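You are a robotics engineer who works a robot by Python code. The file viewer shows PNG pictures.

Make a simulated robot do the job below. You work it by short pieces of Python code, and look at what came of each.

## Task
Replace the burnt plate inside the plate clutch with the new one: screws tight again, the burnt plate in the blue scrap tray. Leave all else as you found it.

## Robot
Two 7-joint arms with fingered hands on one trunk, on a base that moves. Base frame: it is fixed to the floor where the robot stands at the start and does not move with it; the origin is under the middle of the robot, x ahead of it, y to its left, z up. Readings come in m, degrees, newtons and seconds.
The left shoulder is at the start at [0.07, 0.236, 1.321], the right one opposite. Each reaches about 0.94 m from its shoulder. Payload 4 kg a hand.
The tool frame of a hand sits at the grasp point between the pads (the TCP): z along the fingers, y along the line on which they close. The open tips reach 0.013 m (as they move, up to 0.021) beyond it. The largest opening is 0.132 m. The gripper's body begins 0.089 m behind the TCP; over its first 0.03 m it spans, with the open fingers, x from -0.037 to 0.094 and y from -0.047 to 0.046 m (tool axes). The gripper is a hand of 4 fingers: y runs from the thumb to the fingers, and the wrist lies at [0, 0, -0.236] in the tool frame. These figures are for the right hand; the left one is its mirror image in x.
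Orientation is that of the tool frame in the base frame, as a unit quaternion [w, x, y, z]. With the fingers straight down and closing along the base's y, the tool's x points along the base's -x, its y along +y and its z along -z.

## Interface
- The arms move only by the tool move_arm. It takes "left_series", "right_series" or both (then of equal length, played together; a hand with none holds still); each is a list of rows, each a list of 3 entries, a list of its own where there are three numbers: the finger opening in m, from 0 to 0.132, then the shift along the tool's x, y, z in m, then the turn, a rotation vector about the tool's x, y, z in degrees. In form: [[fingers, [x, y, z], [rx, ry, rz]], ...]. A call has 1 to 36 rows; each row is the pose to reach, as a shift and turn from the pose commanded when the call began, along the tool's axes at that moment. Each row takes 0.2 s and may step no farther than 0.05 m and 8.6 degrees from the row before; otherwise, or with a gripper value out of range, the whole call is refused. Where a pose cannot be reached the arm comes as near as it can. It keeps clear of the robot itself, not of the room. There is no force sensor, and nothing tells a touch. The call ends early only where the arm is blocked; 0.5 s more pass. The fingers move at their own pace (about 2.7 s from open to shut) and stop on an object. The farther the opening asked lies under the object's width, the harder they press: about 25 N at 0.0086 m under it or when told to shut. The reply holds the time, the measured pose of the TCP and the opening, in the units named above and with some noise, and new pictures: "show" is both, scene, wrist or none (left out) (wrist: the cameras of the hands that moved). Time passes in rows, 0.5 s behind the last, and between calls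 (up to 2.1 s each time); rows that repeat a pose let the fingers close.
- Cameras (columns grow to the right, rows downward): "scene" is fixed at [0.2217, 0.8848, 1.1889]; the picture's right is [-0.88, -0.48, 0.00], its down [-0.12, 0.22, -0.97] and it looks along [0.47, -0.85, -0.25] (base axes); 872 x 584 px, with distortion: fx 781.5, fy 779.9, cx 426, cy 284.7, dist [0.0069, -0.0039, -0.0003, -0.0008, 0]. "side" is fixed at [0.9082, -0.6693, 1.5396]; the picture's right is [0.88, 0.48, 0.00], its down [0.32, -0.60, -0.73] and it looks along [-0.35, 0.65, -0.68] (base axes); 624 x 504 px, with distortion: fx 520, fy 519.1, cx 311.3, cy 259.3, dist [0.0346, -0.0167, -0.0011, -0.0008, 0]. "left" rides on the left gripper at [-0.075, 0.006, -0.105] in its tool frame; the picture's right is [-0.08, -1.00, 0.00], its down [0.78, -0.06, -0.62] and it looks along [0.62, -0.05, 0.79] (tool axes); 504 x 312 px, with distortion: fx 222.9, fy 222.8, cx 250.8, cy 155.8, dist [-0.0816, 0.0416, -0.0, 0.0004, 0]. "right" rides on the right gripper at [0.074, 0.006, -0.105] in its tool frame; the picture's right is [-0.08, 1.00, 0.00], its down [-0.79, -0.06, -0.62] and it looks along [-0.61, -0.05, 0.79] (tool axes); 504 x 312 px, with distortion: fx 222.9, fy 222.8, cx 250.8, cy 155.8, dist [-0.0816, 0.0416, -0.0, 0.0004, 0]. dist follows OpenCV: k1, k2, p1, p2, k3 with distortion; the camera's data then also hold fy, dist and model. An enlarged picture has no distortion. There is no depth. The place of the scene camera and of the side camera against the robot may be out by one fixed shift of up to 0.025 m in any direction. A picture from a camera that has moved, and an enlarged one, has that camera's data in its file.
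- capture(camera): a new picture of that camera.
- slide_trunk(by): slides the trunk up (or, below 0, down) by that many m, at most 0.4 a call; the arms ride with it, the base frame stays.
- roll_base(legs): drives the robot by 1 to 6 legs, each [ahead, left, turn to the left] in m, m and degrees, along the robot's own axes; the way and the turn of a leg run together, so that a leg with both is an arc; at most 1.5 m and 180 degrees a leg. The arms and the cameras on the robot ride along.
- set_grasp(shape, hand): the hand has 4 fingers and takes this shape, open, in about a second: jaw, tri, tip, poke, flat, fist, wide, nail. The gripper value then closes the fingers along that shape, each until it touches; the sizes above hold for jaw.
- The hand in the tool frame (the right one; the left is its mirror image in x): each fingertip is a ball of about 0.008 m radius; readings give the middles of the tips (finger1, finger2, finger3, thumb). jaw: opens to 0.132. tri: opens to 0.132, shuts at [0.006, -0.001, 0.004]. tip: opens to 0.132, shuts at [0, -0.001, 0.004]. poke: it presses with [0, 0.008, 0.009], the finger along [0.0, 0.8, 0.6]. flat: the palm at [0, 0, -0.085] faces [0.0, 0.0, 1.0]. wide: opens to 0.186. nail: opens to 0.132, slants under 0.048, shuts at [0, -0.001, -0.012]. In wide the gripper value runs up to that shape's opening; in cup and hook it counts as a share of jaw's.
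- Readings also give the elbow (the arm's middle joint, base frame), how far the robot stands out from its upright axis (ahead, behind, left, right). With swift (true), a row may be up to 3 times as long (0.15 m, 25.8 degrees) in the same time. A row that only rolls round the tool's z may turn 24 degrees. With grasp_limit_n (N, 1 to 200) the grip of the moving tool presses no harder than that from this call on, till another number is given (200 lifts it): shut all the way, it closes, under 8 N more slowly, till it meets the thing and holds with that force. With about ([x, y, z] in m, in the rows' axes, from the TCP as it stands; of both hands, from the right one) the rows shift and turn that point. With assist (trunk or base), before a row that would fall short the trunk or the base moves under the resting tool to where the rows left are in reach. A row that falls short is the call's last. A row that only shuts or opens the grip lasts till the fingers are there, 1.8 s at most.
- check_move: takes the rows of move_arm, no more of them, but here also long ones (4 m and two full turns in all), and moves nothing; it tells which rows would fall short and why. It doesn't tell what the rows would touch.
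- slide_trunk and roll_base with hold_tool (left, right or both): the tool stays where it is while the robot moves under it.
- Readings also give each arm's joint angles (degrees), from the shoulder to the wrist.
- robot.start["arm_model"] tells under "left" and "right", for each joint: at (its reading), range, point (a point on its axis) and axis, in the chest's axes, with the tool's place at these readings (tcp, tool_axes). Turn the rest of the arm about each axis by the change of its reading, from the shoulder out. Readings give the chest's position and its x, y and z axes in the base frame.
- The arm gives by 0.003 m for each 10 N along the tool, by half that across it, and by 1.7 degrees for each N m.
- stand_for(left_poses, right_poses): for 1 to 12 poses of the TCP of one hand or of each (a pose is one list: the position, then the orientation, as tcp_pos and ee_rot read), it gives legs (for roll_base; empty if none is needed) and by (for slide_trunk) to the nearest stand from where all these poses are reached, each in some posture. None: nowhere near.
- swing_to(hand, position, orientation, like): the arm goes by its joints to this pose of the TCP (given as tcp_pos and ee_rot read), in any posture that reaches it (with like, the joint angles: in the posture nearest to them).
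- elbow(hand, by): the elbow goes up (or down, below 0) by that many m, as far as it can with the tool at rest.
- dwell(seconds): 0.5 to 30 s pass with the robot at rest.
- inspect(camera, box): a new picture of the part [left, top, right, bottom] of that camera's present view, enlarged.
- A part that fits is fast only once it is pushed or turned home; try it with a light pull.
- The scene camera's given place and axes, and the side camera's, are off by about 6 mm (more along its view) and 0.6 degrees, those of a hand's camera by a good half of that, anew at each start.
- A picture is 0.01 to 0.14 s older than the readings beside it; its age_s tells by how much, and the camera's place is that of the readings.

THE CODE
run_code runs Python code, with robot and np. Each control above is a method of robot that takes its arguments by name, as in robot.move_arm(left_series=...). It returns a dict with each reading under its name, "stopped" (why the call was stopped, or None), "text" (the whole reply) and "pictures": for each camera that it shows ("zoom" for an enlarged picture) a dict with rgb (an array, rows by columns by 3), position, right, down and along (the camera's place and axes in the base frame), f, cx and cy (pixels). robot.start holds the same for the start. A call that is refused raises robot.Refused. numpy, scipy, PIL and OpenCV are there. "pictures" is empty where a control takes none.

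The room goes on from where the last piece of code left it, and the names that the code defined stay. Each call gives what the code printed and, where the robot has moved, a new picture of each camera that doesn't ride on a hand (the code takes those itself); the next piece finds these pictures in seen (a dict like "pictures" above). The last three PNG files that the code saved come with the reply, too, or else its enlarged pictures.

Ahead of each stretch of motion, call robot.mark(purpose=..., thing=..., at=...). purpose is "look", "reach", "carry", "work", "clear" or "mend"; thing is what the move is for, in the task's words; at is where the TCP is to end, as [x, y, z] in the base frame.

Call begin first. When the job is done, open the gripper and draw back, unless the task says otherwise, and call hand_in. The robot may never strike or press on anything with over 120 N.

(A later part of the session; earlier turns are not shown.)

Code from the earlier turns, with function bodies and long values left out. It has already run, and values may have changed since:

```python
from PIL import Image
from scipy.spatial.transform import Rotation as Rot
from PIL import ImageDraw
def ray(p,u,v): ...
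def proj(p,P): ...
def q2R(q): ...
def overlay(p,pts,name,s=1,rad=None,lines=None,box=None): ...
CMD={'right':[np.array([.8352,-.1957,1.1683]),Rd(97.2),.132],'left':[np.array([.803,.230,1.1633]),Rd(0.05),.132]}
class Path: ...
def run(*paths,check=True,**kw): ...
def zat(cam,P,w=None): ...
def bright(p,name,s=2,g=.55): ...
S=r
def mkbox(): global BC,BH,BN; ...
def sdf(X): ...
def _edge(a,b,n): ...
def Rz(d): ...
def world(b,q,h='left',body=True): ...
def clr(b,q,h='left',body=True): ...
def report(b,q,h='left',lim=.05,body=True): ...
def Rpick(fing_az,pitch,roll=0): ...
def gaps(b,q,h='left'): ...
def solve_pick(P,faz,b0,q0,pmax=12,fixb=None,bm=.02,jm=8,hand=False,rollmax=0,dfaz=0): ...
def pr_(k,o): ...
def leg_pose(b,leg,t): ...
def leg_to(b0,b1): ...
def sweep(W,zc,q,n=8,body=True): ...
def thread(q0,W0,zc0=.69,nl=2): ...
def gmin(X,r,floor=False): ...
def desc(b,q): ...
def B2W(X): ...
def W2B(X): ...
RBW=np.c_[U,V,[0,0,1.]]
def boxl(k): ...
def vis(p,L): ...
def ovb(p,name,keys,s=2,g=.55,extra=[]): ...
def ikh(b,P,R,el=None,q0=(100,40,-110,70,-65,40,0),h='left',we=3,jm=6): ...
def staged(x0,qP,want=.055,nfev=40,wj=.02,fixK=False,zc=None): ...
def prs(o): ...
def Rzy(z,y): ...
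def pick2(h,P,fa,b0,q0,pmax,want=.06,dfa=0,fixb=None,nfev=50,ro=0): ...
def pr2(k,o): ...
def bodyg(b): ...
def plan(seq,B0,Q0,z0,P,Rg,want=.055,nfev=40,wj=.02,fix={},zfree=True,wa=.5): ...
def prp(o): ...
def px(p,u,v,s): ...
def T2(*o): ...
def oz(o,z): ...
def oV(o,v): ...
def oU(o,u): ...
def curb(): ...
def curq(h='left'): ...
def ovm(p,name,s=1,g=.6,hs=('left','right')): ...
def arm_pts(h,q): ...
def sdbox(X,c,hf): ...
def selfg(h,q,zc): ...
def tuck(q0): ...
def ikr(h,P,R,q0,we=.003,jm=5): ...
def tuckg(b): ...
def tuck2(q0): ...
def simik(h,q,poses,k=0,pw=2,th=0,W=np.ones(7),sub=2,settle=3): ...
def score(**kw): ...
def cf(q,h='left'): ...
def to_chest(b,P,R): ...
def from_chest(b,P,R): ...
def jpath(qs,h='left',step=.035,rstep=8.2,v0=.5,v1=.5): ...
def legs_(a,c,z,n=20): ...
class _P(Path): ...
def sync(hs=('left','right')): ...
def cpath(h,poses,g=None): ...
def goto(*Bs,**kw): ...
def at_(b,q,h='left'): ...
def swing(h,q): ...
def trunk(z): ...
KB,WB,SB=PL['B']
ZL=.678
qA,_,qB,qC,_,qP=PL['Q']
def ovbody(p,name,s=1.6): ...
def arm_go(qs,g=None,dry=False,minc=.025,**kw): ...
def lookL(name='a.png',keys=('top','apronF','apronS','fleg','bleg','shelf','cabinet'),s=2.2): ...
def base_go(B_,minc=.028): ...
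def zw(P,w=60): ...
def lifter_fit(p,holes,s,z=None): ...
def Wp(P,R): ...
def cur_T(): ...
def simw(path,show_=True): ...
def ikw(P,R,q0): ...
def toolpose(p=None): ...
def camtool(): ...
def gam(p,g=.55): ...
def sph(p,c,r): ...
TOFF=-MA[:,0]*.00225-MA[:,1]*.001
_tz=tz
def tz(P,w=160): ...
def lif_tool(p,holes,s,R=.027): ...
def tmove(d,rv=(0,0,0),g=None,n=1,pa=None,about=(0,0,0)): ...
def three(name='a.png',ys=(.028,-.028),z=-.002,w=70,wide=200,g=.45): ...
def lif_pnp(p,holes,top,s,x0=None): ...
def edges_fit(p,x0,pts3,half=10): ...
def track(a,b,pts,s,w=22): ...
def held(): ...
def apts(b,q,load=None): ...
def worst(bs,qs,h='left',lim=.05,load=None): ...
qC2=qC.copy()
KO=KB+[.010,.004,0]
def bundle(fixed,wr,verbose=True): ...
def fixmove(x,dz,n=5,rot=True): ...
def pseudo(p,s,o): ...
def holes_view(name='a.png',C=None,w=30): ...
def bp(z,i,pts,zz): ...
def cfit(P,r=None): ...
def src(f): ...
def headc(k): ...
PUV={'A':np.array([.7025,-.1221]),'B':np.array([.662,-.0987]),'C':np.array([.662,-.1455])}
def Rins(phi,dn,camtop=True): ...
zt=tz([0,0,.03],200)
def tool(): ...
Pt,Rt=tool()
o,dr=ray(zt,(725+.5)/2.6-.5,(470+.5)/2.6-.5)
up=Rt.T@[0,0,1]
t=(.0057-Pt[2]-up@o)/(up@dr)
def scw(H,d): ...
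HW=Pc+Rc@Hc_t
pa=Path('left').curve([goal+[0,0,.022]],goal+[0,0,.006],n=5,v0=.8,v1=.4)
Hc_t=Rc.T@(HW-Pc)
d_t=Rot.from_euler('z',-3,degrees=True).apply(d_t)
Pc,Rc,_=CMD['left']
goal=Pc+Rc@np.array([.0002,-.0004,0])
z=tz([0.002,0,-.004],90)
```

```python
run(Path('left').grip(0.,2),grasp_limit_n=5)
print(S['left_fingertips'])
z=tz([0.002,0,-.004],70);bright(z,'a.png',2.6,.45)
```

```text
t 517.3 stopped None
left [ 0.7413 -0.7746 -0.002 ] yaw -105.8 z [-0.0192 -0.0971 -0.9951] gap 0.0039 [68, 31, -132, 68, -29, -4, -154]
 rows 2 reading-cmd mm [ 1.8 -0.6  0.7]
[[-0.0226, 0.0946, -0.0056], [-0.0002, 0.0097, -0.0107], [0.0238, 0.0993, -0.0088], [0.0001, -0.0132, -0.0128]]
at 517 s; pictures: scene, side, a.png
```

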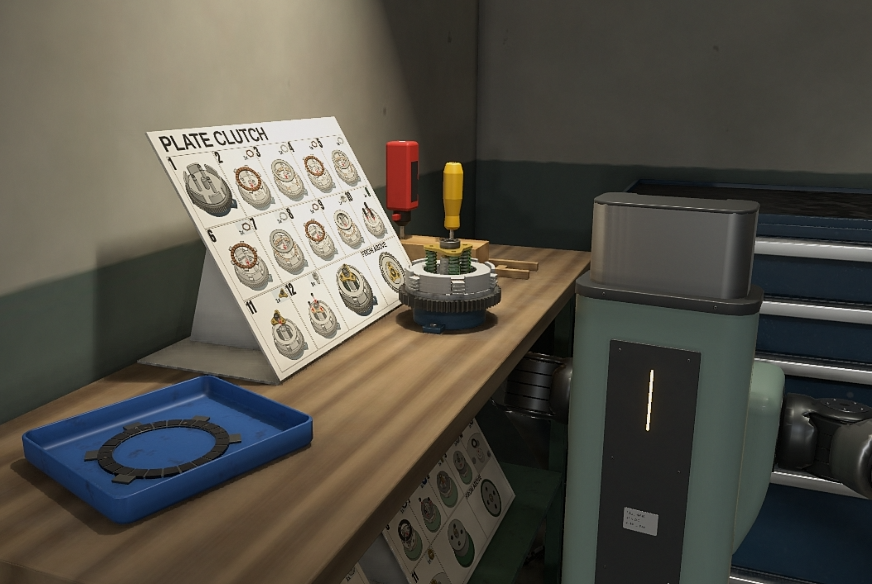

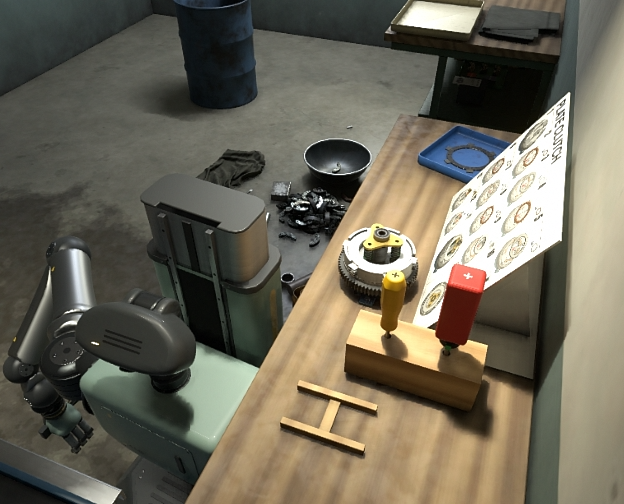

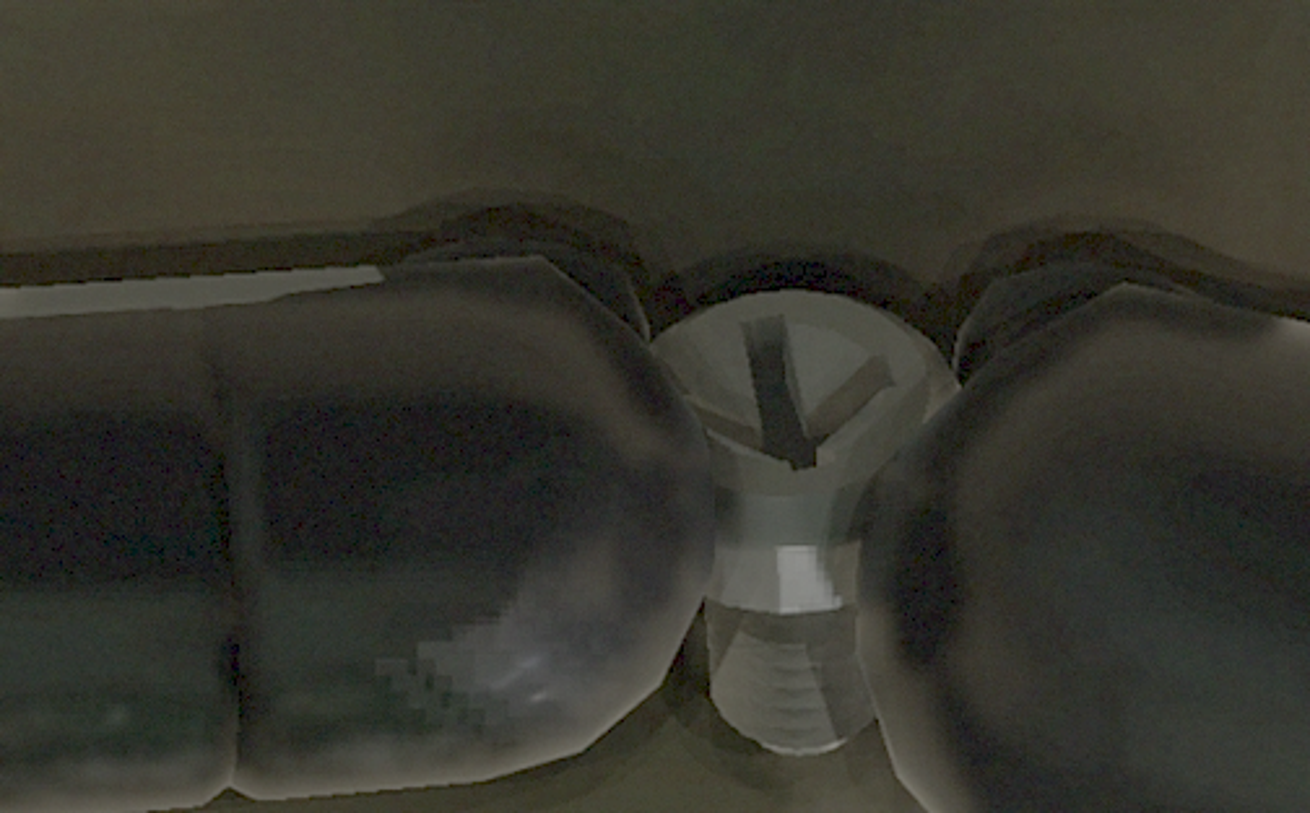

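```python
robot.mark(purpose='carry',thing='screw, to its hole in the lifter plate',at=B2W(np.r_[PUV['C'],.99])[0].tolist())
P0=CMD['left'][0].copy();ub=RBW@np.array([1.,0,0])
run(Path('left').to(P0+[0,0,.005],n=1).to(P0+[0,0,.013],n=1).to(P0+[0,0,.021],n=1).to(P0+[0,0,.031]+ub*.002,n=1).to(P0+[0,0,.043]+ub*.005,n=1))
print(S['left_fingertips'])
zg=tz([0.002,0,-.004],70);bright(zg,'a.png',2.6,.45)
w=lookL('b.png',keys=('fleg','cabinet'))
```

```text
t 518.8 stopped None
left [ 0.7444 -0.7724  0.0408] yaw -105.9 z [-0.0244 -0.1035 -0.9943] gap 0.0042 [74, 36, -132, 77, -32, -6, -154]
 rows 5 reading-cmd mm [-0.1  0.9  0.5]
[[-0.023, 0.0816, 0.0018], [-0.0002, 0.0097, -0.0107], [0.0229, 0.0832, 0.002], [0.0001, -0.0132, -0.0128]]
at 519 s; pictures: scene, side, a.png, b.png
```

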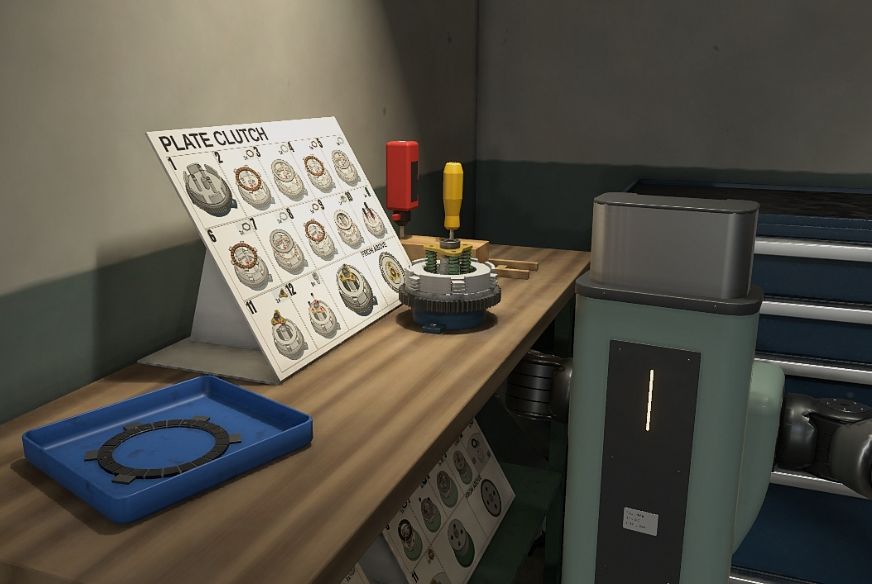

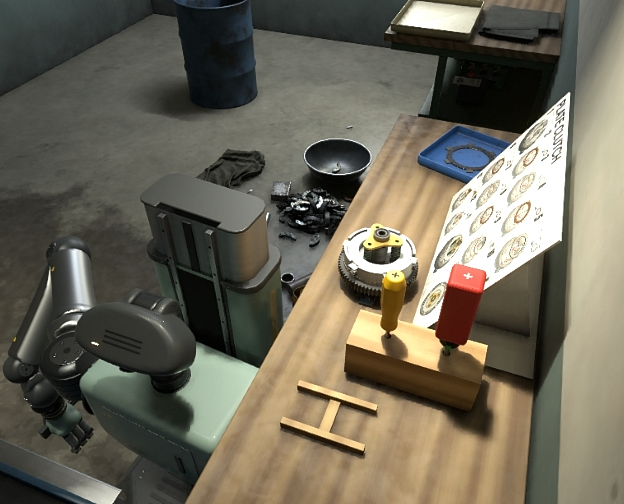

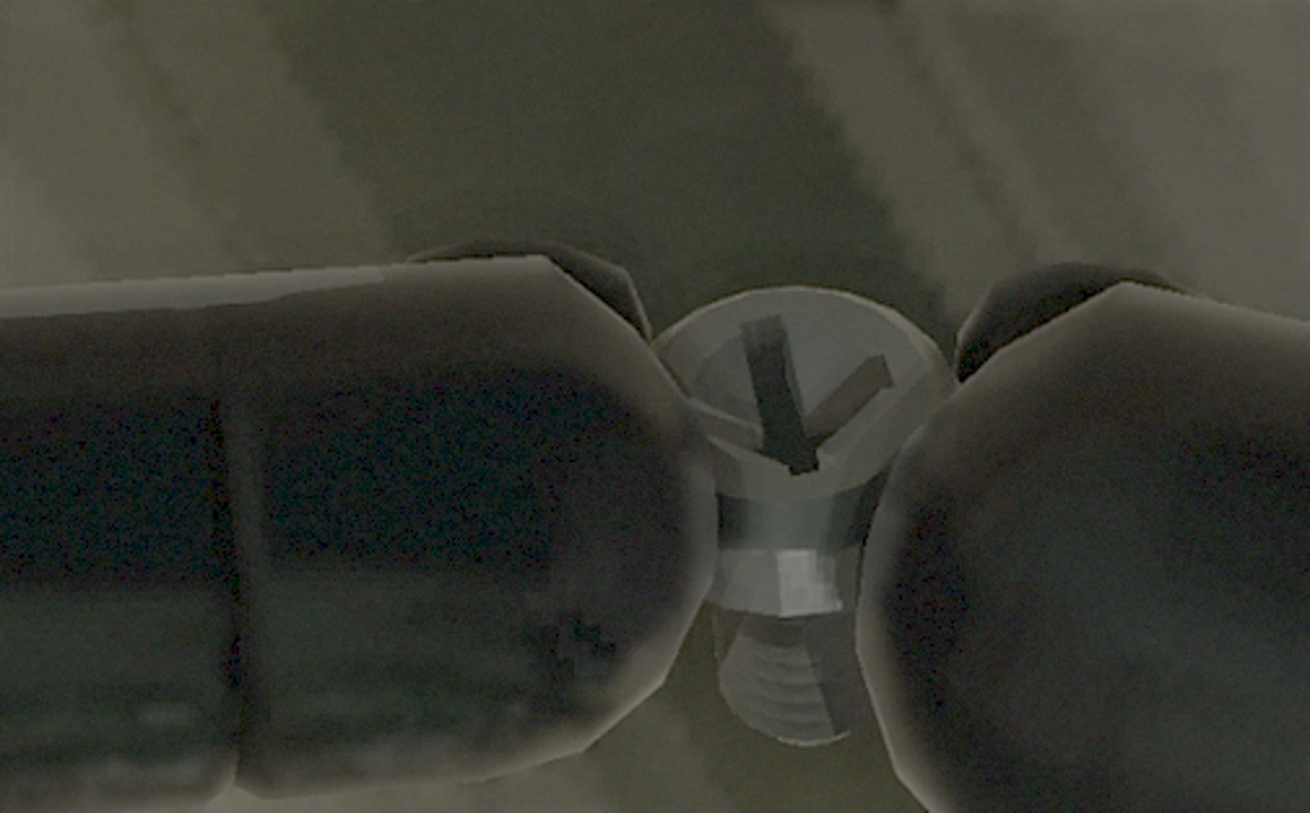

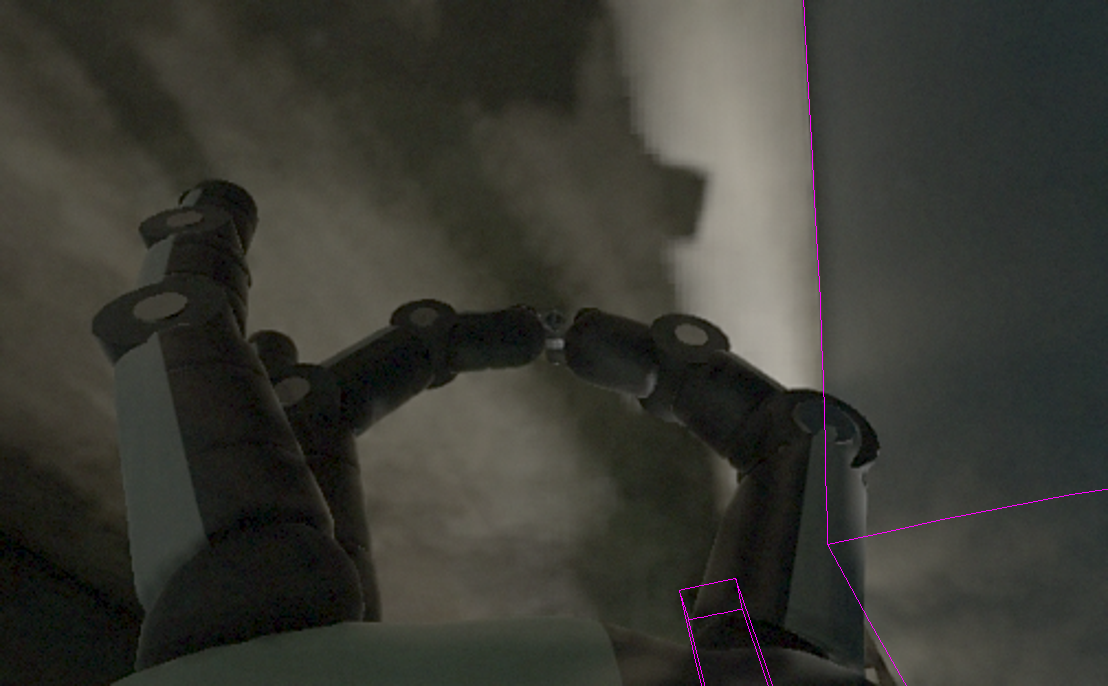

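```python
LOAD=.015
def rel_pose(q):
    "commanded world pose of the left tool for joints q, relative to the present state"
    T0,R0=cf(curq());P0,Rc,_=CMD['left'];M=Rc@R0.T;T,R=cf(np.array(q,float));return P0+M@(T-T0),M@R
Pw,Rw=rel_pose(qC2)
pa=Path('left').curve([B2W(np.array((0.76,-0.95,0.17)))[0]],Pw,Rw,step=.04)
Q=simw(pa)
bs=legs_(curb(),WB,ZL,25);print('L',worst(bs,[Q[-1]]*99))
run(pa);print(worst([curb()],[curq()]),S['left_fingertips'])
print('L',worst(bs,[curq()]*99))
z=tz([0.002,0,-.004],70);bright(z,'a.png',2.6,.45)
```

```text
rows 11 pred [  91.   47. -113.   50.  -64.   30. -113.] thumb-cabinet:29 ua-poster:38 ua-fleg:42 ua-bleg:43 el-bleg:44
L ua-poster:34 fa-fleg:41 el-poster:44 ua-bleg:49
t 521.4 stopped None
left [ 0.8973 -0.8986  0.2986] yaw -28.5 z [-0.2743 -0.1154 -0.9547] gap 0.0042 [91, 47, -114, 50, -64, 30, -113]
 rows 11 reading-cmd mm [-0.3  0.6  0.1]
ua-poster:48 [[-0.023, 0.0816, 0.0018], [0.0003, 0.0078, -0.0115], [0.0229, 0.0832, 0.002], [0.0001, -0.0132, -0.0128]]
L ua-poster:35 fa-fleg:39 el-poster:45
at 521 s; pictures: scene, side, a.png
```

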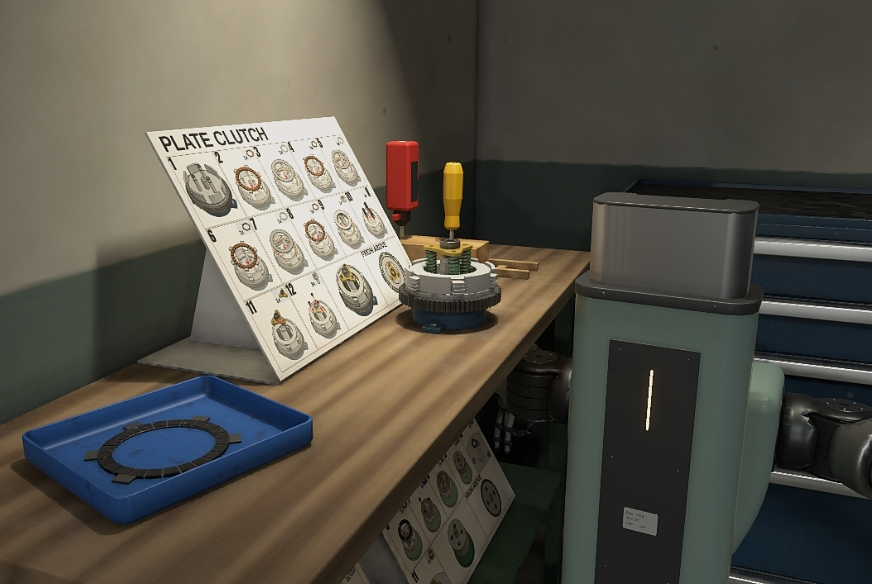

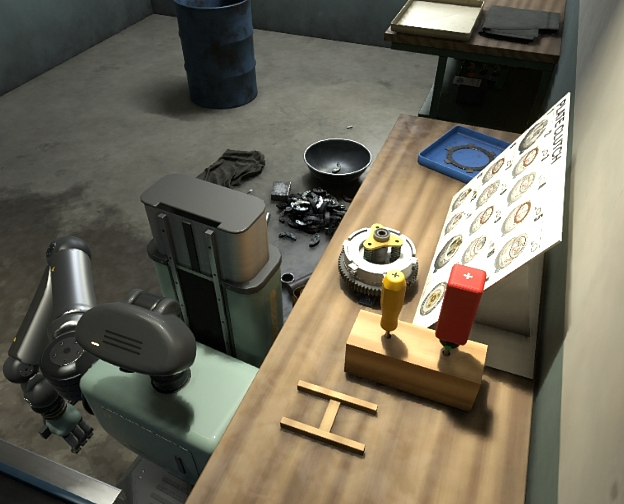

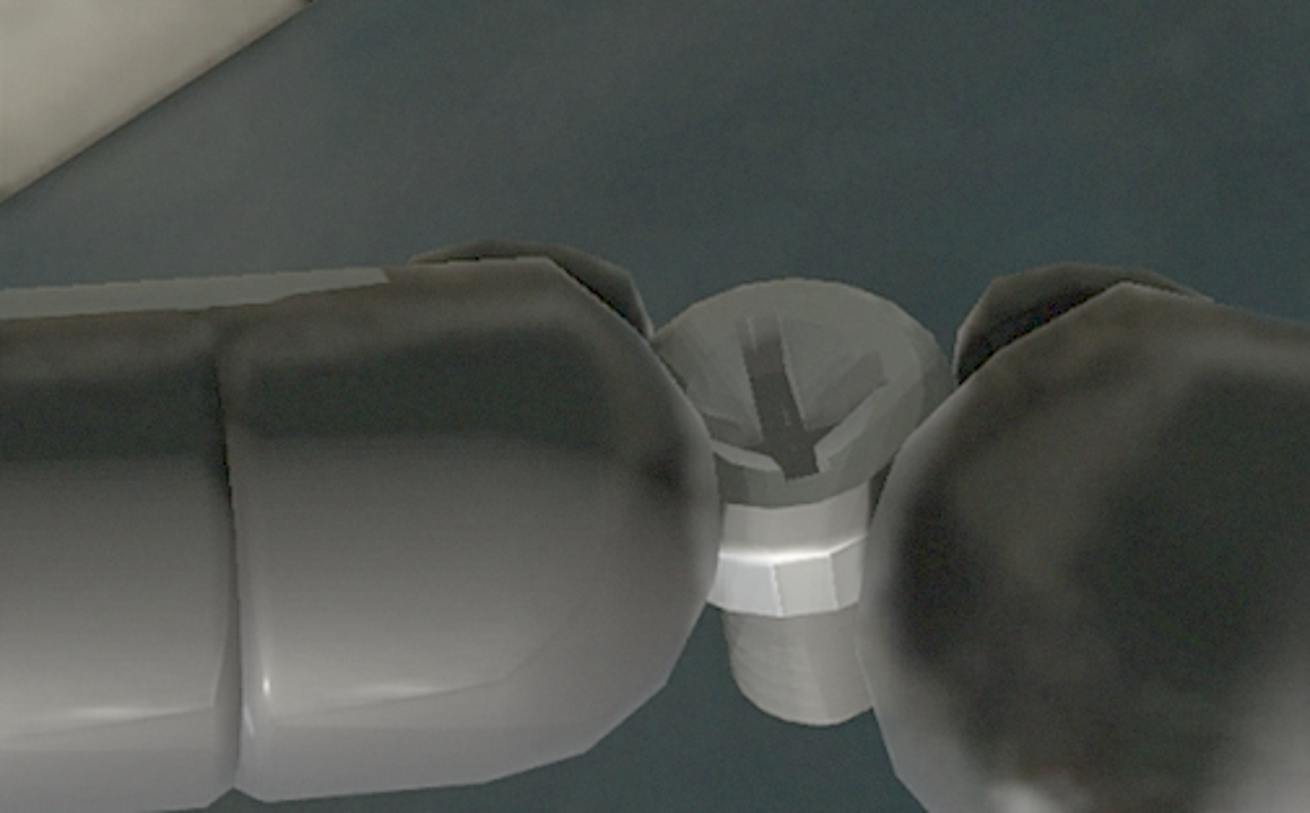

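```python
SG=[(S['time_s'],z)]
def watch(name='a.png',n=3,w=50):
    z=tz([0.002,-.0015,-.004],w);SG.append((S['time_s'],z));L=SG[-n:];im=Image.new('RGB',(500*len(L),620))
    for i,(t,z_) in enumerate(L):
        u,v=proj(z_,np.array([0.002,-.0015,-.004]))[0];hw=z_['f']*.0075/.125
        im.paste(Image.fromarray(gam(z_,.5)['rgb']).crop((int(u-hw),int(v-hw*1.24),int(u+hw),int(v+hw*1.24))).resize((500,620),Image.BICUBIC),(500*i,0));ImageDraw.Draw(im).text((500*i+5,5),'t=%.1f'%t)
    im.save(name);print('gap',S['left_finger_gap'],'gravity in tool',(q2R(S['left_ee_rot']).T@[0,0,-1]).round(2));return z
base_go(WB)
watch()
Q=arm_go([qB],dry=True)
```

```text
L ua-poster:36 fa-fleg:39 el-poster:46 | R  | body 0.023
t 523.4 stopped None
left [ 0.8428 -0.7146  0.3001] yaw -9.4 z [-0.2213 -0.1998 -0.9545] gap 0.0043 [91, 47, -114, 50, -64, 30, -113]
right [-0.1902 -0.5036  0.2122] yaw -67.4 z [ 0.0122  0.0255 -0.9996] gap 0.0208 [85, 136, -131, 138, -55, -27, -10]
base [  0.1576  -0.3057 -75.95     0.6789] err [ 3.  -0.9  0.3]
 now fa-fleg:45 body 0.039
gap 0.0043 gravity in tool [-0.18  0.24  0.95]
rows 18 pred [  93.   56.  -84.   57.  -14.   15. -108.] el-poster:38 fa-poster:39 cam-backwall:42 fa-fleg:47
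at 523 s; pictures: scene, side, a.png
```

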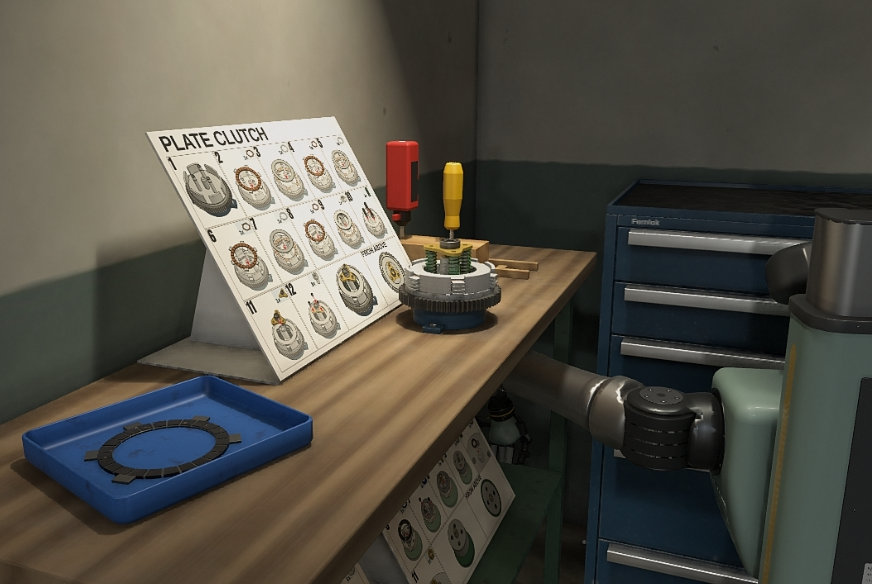

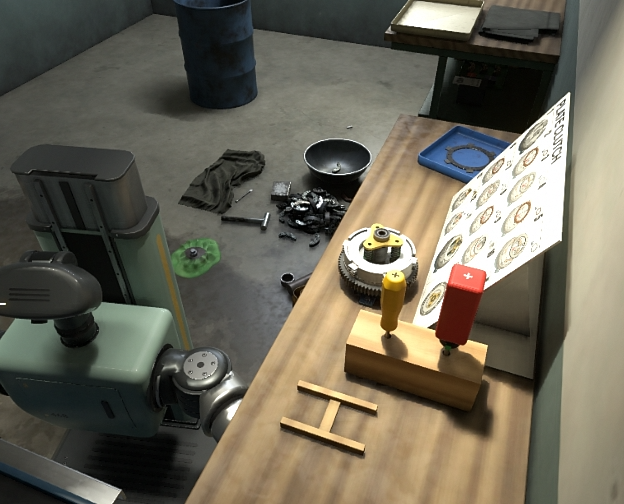

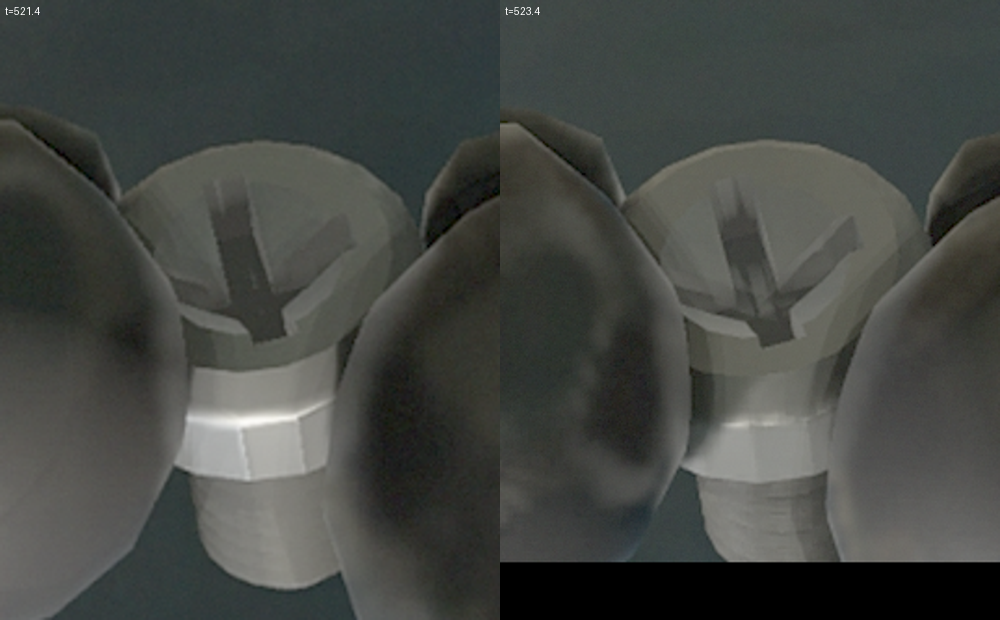

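```python
def watch(name='a.png',n=3,w=56):
    z=tz([0.003,-.0038,-.005],w);SG.append((S['time_s'],z));L=SG[-n:];im=Image.new('RGB',(500*len(L),620))
    for i,(t,z_) in enumerate(L):
        u,v=proj(z_,np.array([0.002,-.0015,-.004]))[0];hw=z_['f']*.0075/.125
        im.paste(Image.fromarray(gam(z_,.5)['rgb']).crop((int(u-hw),int(v-hw*1.24),int(u+hw),int(v+hw*1.24))).resize((500,620),Image.BICUBIC),(500*i,0));ImageDraw.Draw(im).text((500*i+5,5),'t=%.1f'%t)
    im.save(name);print('gap',S['left_finger_gap'],'gravity in tool',(q2R(S['left_ee_rot']).T@[0,0,-1]).round(2));return z
arm_go([qB])
watch()
bs=legs_(curb(),np.r_[KO[:2],KB[2]],ZL,25);print('L',worst(bs,[curq()]*99));print(KO)
```

```text
rows 18 pred [  93.   56.  -84.   57.  -14.   15. -108.] el-poster:38 fa-poster:39 cam-backwall:42 fa-fleg:47
t 527.3 stopped None
left [ 0.9393 -0.9313  0.7046] yaw -65.9 z [ 0.0848 -0.993  -0.0826] gap 0.0042 [92, 56, -82, 57, -15, 14, -109]
 rows 18 reading-cmd mm [ 1.3 -1.1 -0.4]
 now el-poster:37 fa-poster:37 cam-backwall:42
gap 0.0042 gravity in tool [0.23 0.97 0.08]
L fing-poster:36 el-poster:36 fa-poster:37 cam-poster:40 cam-backwall:42 thumb-apronS:44 w5-apronS:47
[ -0.109    0.0161 -62.887 ]
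at 527 s; pictures: scene, side, a.png
```

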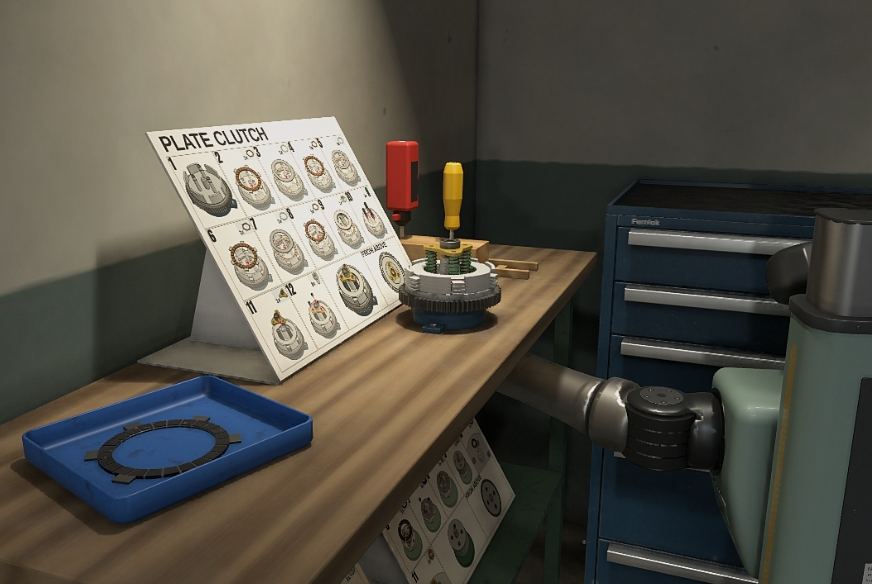

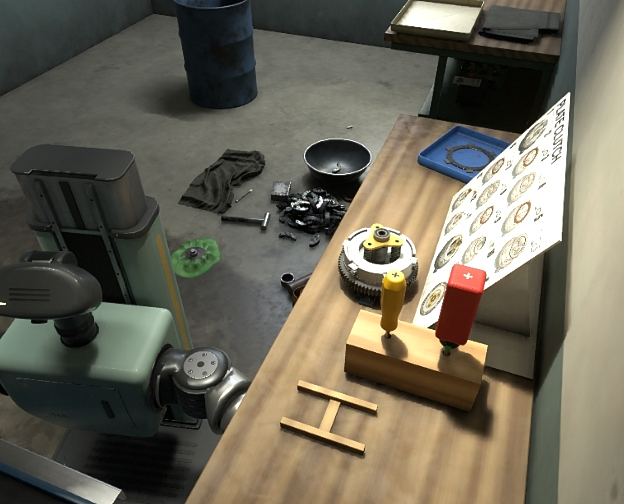

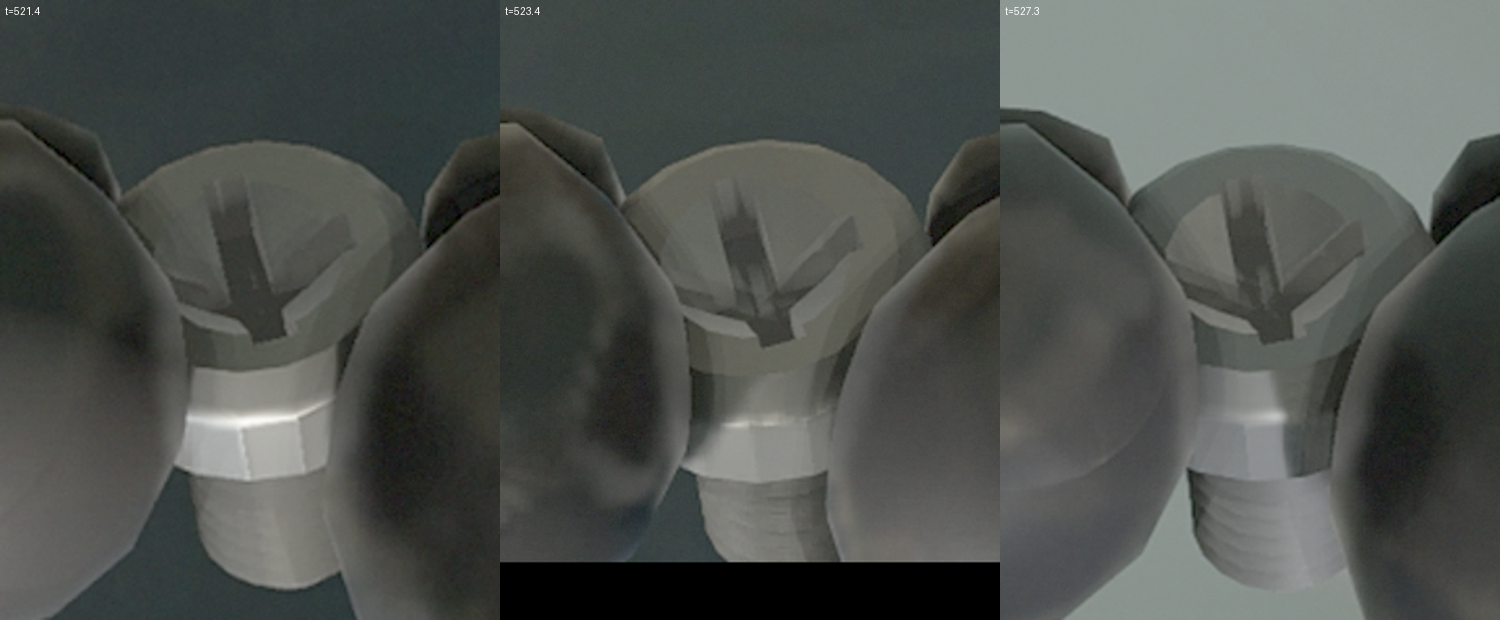

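```python
base_go(KO)
z=watch()
def qlin(a,c,n=25): return [np.array(a,float)*(1-t)+np.array(c,float)*t for t in np.linspace(0,1,n)]
b0=curb()
for phi in (0,10,20):
  for zc in (1.15,1.22):
    b=np.r_[b0[:3],zc];R_=Rins(phi,14)
    q,e=ikh(b,np.r_[PUV['C'],.99],R_,q0=np.array([16,5,25,115,50,-15,53.]))
    qe,e2=ikh(b,np.r_[.50,-.17,1.04],R_,q0=q)
    print(phi,zc,q.round(),'%.1f'%e,qe.round(),'%.1f'%e2,'| low swing:',worst([b0]*99,qlin(curq(),qe)),'| trunk',worst([np.r_[b0[:3],z_] for z_ in np.linspace(ZL,zc,20)],[qe]*99))
```

```text
L fing-poster:36 el-poster:37 fa-poster:37 cam-poster:41 cam-backwall:42 thumb-apronS:43 w5-apronS:46 | R  | body 0.039
t 530.2 stopped None
left [ 0.7597 -0.4641  0.7042] yaw -53.1 z [ 0.3016 -0.9498 -0.0832] gap 0.0042 [92, 56, -82, 57, -15, 14, -109]
right [-0.4351 -0.2975  0.2119] yaw -54.7 z [ 0.0058  0.0286 -0.9996] gap 0.0208 [85, 136, -131, 138, -55, -27, -10]
base [ -0.1123   0.0163 -63.15     0.6792] err [-3.4  0.2 -0.3]
 now fing-poster:43 body 0.131
gap 0.0042 gravity in tool [0.23 0.97 0.08]
0 1.15 [ 21.  -3.  23. 122.  63. -39.  38.] 0.0 [ 17. -17.  -2. 138.  78. -13.  21.] 24.5 | low swing: fing-cabinet:-42 fing-handles:-29 thumb-handles:-29 load-handles:-28 load-cabinet:-16 fing-fleg:-7 thumb-cabinet:2 cam-handles:7 load-fleg:11 thumb-fleg:15 palm-handles:19 thumb-apronS:39 cam-cabinet:39 fing-poster:43 | trunk load-top:40 thumb-top:47 fing-top:47
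0 1.22 [ 10.  -1.  22. 118.  55. -35.  56.] 0.0 [  7. -16.  -3. 138.  78. -17.  30.] 3.1 | low swing: fing-cabinet:-41 fing-handles:-30 thumb-handles:-30 load-handles:-26 load-cabinet:-19 fing-fleg:-8 thumb-cabinet:-2 cam-handles:7 load-fleg:10 thumb-fleg:12 palm-handles:17 cam-cabinet:39 fing-poster:43 thumb-apronS:49 palm-cabinet:49 | trunk 
10 1.15 [ 28.  -7.  23. 116.  67. -25.  36.] 0.0 [ 16. -17.  -3. 137.  78.  -7.  24.] 27.1 | low swing: fing-cabinet:-41 thumb-handles:-29 fing-handles:-28 load-handles:-27 load-cabinet:-16 fing-fleg:-6 thumb-cabinet:2 cam-handles:6 load-fleg:11 thumb-fleg:16 palm-handles:19 cam-cabinet:38 thumb-apronS:41 fing-poster:43 | trunk load-top:42 thumb-top:46
10 1.22 [ 18.  -5.  21. 112.  64. -24.  51.] 0.0 [  9. -17.  -3. 132.  78.  -8.  36.] 13.3 | low swing: fing-cabinet:-41 fing-handles:-29 thumb-handles:-29 load-handles:-25 load-cabinet:-19 fing-fleg:-7 thumb-cabinet:-2 cam-handles:3 load-fleg:9 thumb-fleg:11 palm-handles:16 cam-cabinet:35 fing-poster:43 thumb-apronS:47 palm-cabinet:48 cam-fleg:49 | trunk load-top:47 thumb-top:49
20 1.15 [ 34. -10.  25. 109.  70. -12.  37.] 0.0 [ 18. -17.  -2. 130.  78.   1.  30.] 41.3 | low swing: fing-cabinet:-40 fing-handles:-29 thumb-handles:-28 load-handles:-27 load-cabinet:-14 fing-fleg:-8 cam-handles:3 thumb-cabinet:3 load-fleg:11 thumb-fleg:13 palm-handles:19 cam-cabinet:35 thumb-apronS:37 fing-poster:43 cam-fleg:49 | trunk thumb-top:33 load-top:36 fing-top:49
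20 1.22 [ 26.  -9.  24. 104.  69. -12.  50.] 0.0 [ 11. -17.  -1. 126.  78.  -0.  42.] 32.5 | low swing: fing-cabinet:-40 thumb-handles:-30 fing-handles:-30 load-handles:-26 load-cabinet:-18 fing-fleg:-9 thumb-cabinet:-1 cam-handles:0 load-fleg:7 thumb-fleg:9 palm-handles:16 cam-cabinet:32 fing-poster:43 thumb-apronS:43 cam-fleg:46 palm-cabinet:48 | trunk thumb-top:36 load-top:39
at 530 s; pictures: scene, side, a.png
```

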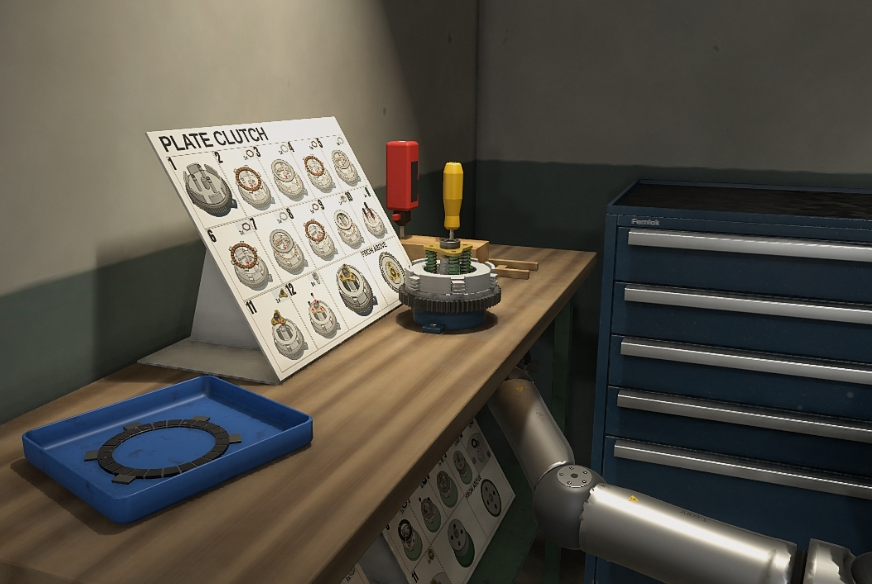

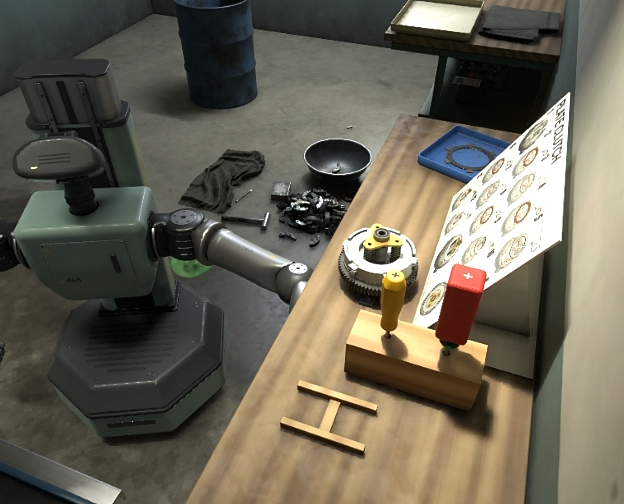

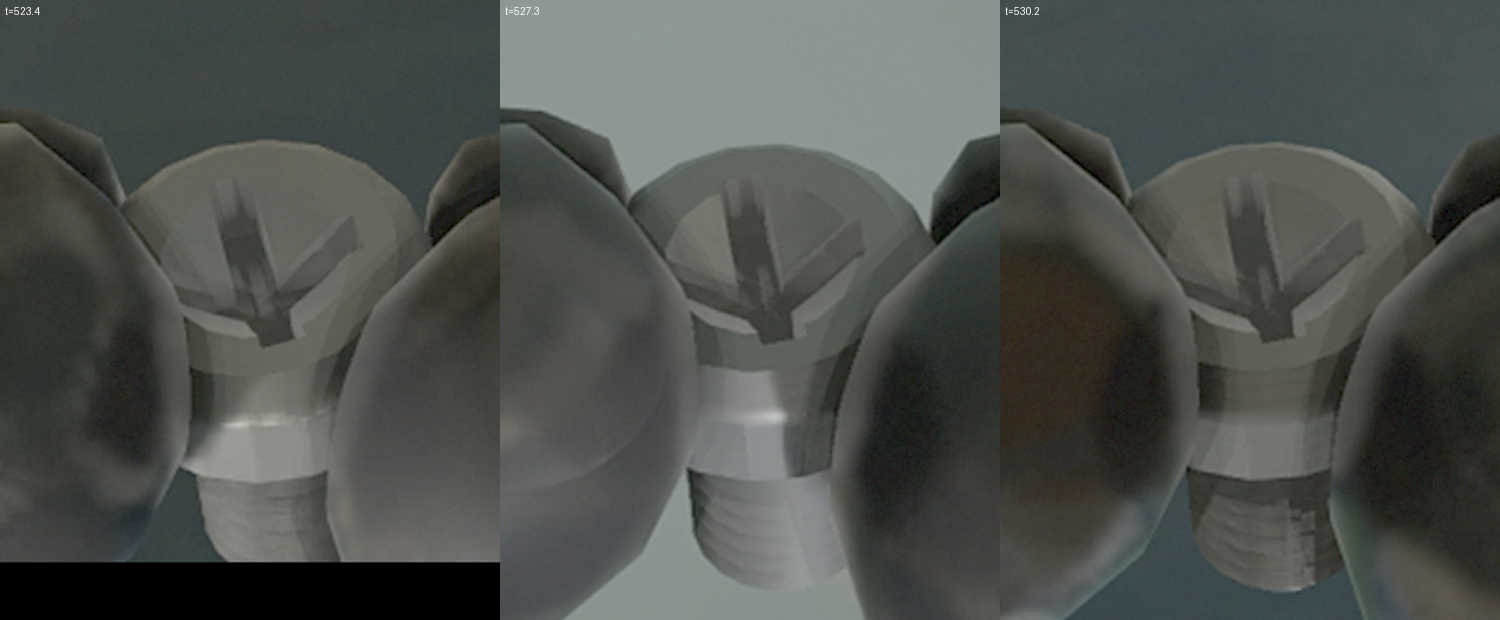

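```python
for qa in (qA,[90,80,-80,117,-18,19,-108],[80,72,-70,120,-18,19,-108]):
    Q=arm_go([[95,69,-83,88,-15,16,-108],qa],dry=True)
    print('   trunk',worst([np.r_[b0[:3],z_] for z_ in np.linspace(ZL,1.25,30)],[Q[-1]]*99))
    for zc in (1.15,1.22):
        b=np.r_[b0[:3],zc]
        qe,e2=ikh(b,np.r_[.60,-.155,1.06],Rins(10,14),q0=np.array([18,-5,21,112,64,-24,51.]))
        L=qlin(Q[-1],qe);TT=np.array([world(b,q,body=False)[2] for q in L]);dv=TT-TT[0];u_=dv[-1]/np.linalg.norm(dv[-1])
        print('   ',zc,qe.round(),'%.1f'%e2,worst([b]*99,L),'dev %.2f'%np.linalg.norm(np.cross(dv,u_),axis=1).max(),'zmin %.2f'%TT[:,2].min(),TT[::6].round(2).tolist())
```

```text
rows 13 pred [  86.   83.  -82.  115.  -10.   19. -102.] 
   trunk el-top:42 w5-top:43 cam-top:45 fa-top:48 wr-top:48
    1.15 [ 36. -15.  17. 127.  76. -18.  16.] 0.0 fing-items:48 dev 0.44 zmin 1.06 [[0.38, -0.42, 1.14], [0.2, -0.44, 1.37], [0.25, -0.31, 1.54], [0.5, -0.2, 1.44], [0.6, -0.15, 1.06]]
    1.22 [ 24. -13.  15. 124.  73. -19.  31.] 0.0 fing-items:48 dev 0.35 zmin 1.06 [[0.38, -0.42, 1.21], [0.22, -0.46, 1.41], [0.27, -0.36, 1.56], [0.52, -0.27, 1.44], [0.6, -0.15, 1.06]]
rows 15 pred [  91.   80.  -81.  117.  -18.   19. -108.] 
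   trunk el-top:37 fa-top:47
    1.15 [ 36. -15.  17. 127.  76. -18.  16.] 0.0 fing-items:48 dev 0.45 zmin 1.06 [[0.33, -0.43, 1.15], [0.15, -0.43, 1.38], [0.22, -0.29, 1.55], [0.49, -0.2, 1.45], [0.6, -0.15, 1.06]]
    1.22 [ 24. -13.  15. 124.  73. -19.  31.] 0.0 fing-items:48 dev 0.36 zmin 1.06 [[0.33, -0.43, 1.22], [0.17, -0.45, 1.42], [0.24, -0.35, 1.57], [0.51, -0.26, 1.46], [0.6, -0.15, 1.06]]
rows 18 pred [  89.   73.  -81.  120.  -14.   19. -107.] 
   trunk el-top:31 fa-top:47
    1.15 [ 36. -15.  17. 127.  76. -18.  16.] 0.0 fing-items:48 dev 0.44 zmin 1.06 [[0.23, -0.44, 1.15], [0.1, -0.41, 1.39], [0.21, -0.28, 1.55], [0.49, -0.2, 1.44], [0.6, -0.15, 1.06]]
    1.22 [ 24. -13.  15. 124.  73. -19.  31.] 0.0 fing-items:48 dev 0.38 zmin 1.06 [[0.23, -0.44, 1.22], [0.11, -0.43, 1.43], [0.23, -0.34, 1.57], [0.51, -0.26, 1.45], [0.6, -0.15, 1.06]]
at 530 s; pictures: none, as the robot has not moved
```

```python
arm_go([[95,69,-83,88,-15,16,-108],qA])
t_=worst([np.r_[curb()[:3],z_] for z_ in np.linspace(ZL,1.25,30)],[curq()]*99);print('trunk',t_,'| R',worst([np.r_[curb()[:3],z_] for z_ in np.linspace(ZL,1.25,30)],[curq('right')]*99,'right',load=0))
assert not t_ or int(t_.split()[0].split(':')[1])>30
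watch()
trunk(1.22)
z=watch()
Pt,Rt=tool()
zs=zat('side',Pt);bright(zs,'b.png',2,.55)
```

```text
rows 13 pred [  86.   83.  -82.  115.  -10.   19. -102.] 
t 533.2 stopped None
left [ 0.4317 -0.3736  0.6655] yaw -75.2 z [-0.2734 -0.9549 -0.1157] gap 0.0042 [83, 83, -78, 114, -11, 19, -102]
 rows 13 reading-cmd mm [0.8 1.4 1.2]
 now 
trunk el-top:42 w5-top:43 cam-top:45 fa-top:47 wr-top:48 | R 
gap 0.0042 gravity in tool [0.19 0.98 0.12]
t 536.9 stopped None
left [ 0.432  -0.3729  0.9352] yaw -75.2 z [-0.2734 -0.9549 -0.1157] gap 0.0042 [86, 83, -82, 114, -11, 19, -102]
t 540.7 stopped None
left [ 0.4317 -0.3734  1.2062] yaw -75.2 z [-0.2734 -0.9549 -0.1157] gap 0.0042 [88, 83, -83, 114, -11, 19, -102]
chest [-0.1104, 0.0019, 1.2193]
gap 0.0042 gravity in tool [0.19 0.98 0.12]
at 541 s; pictures: scene, side, a.png, b.png
```

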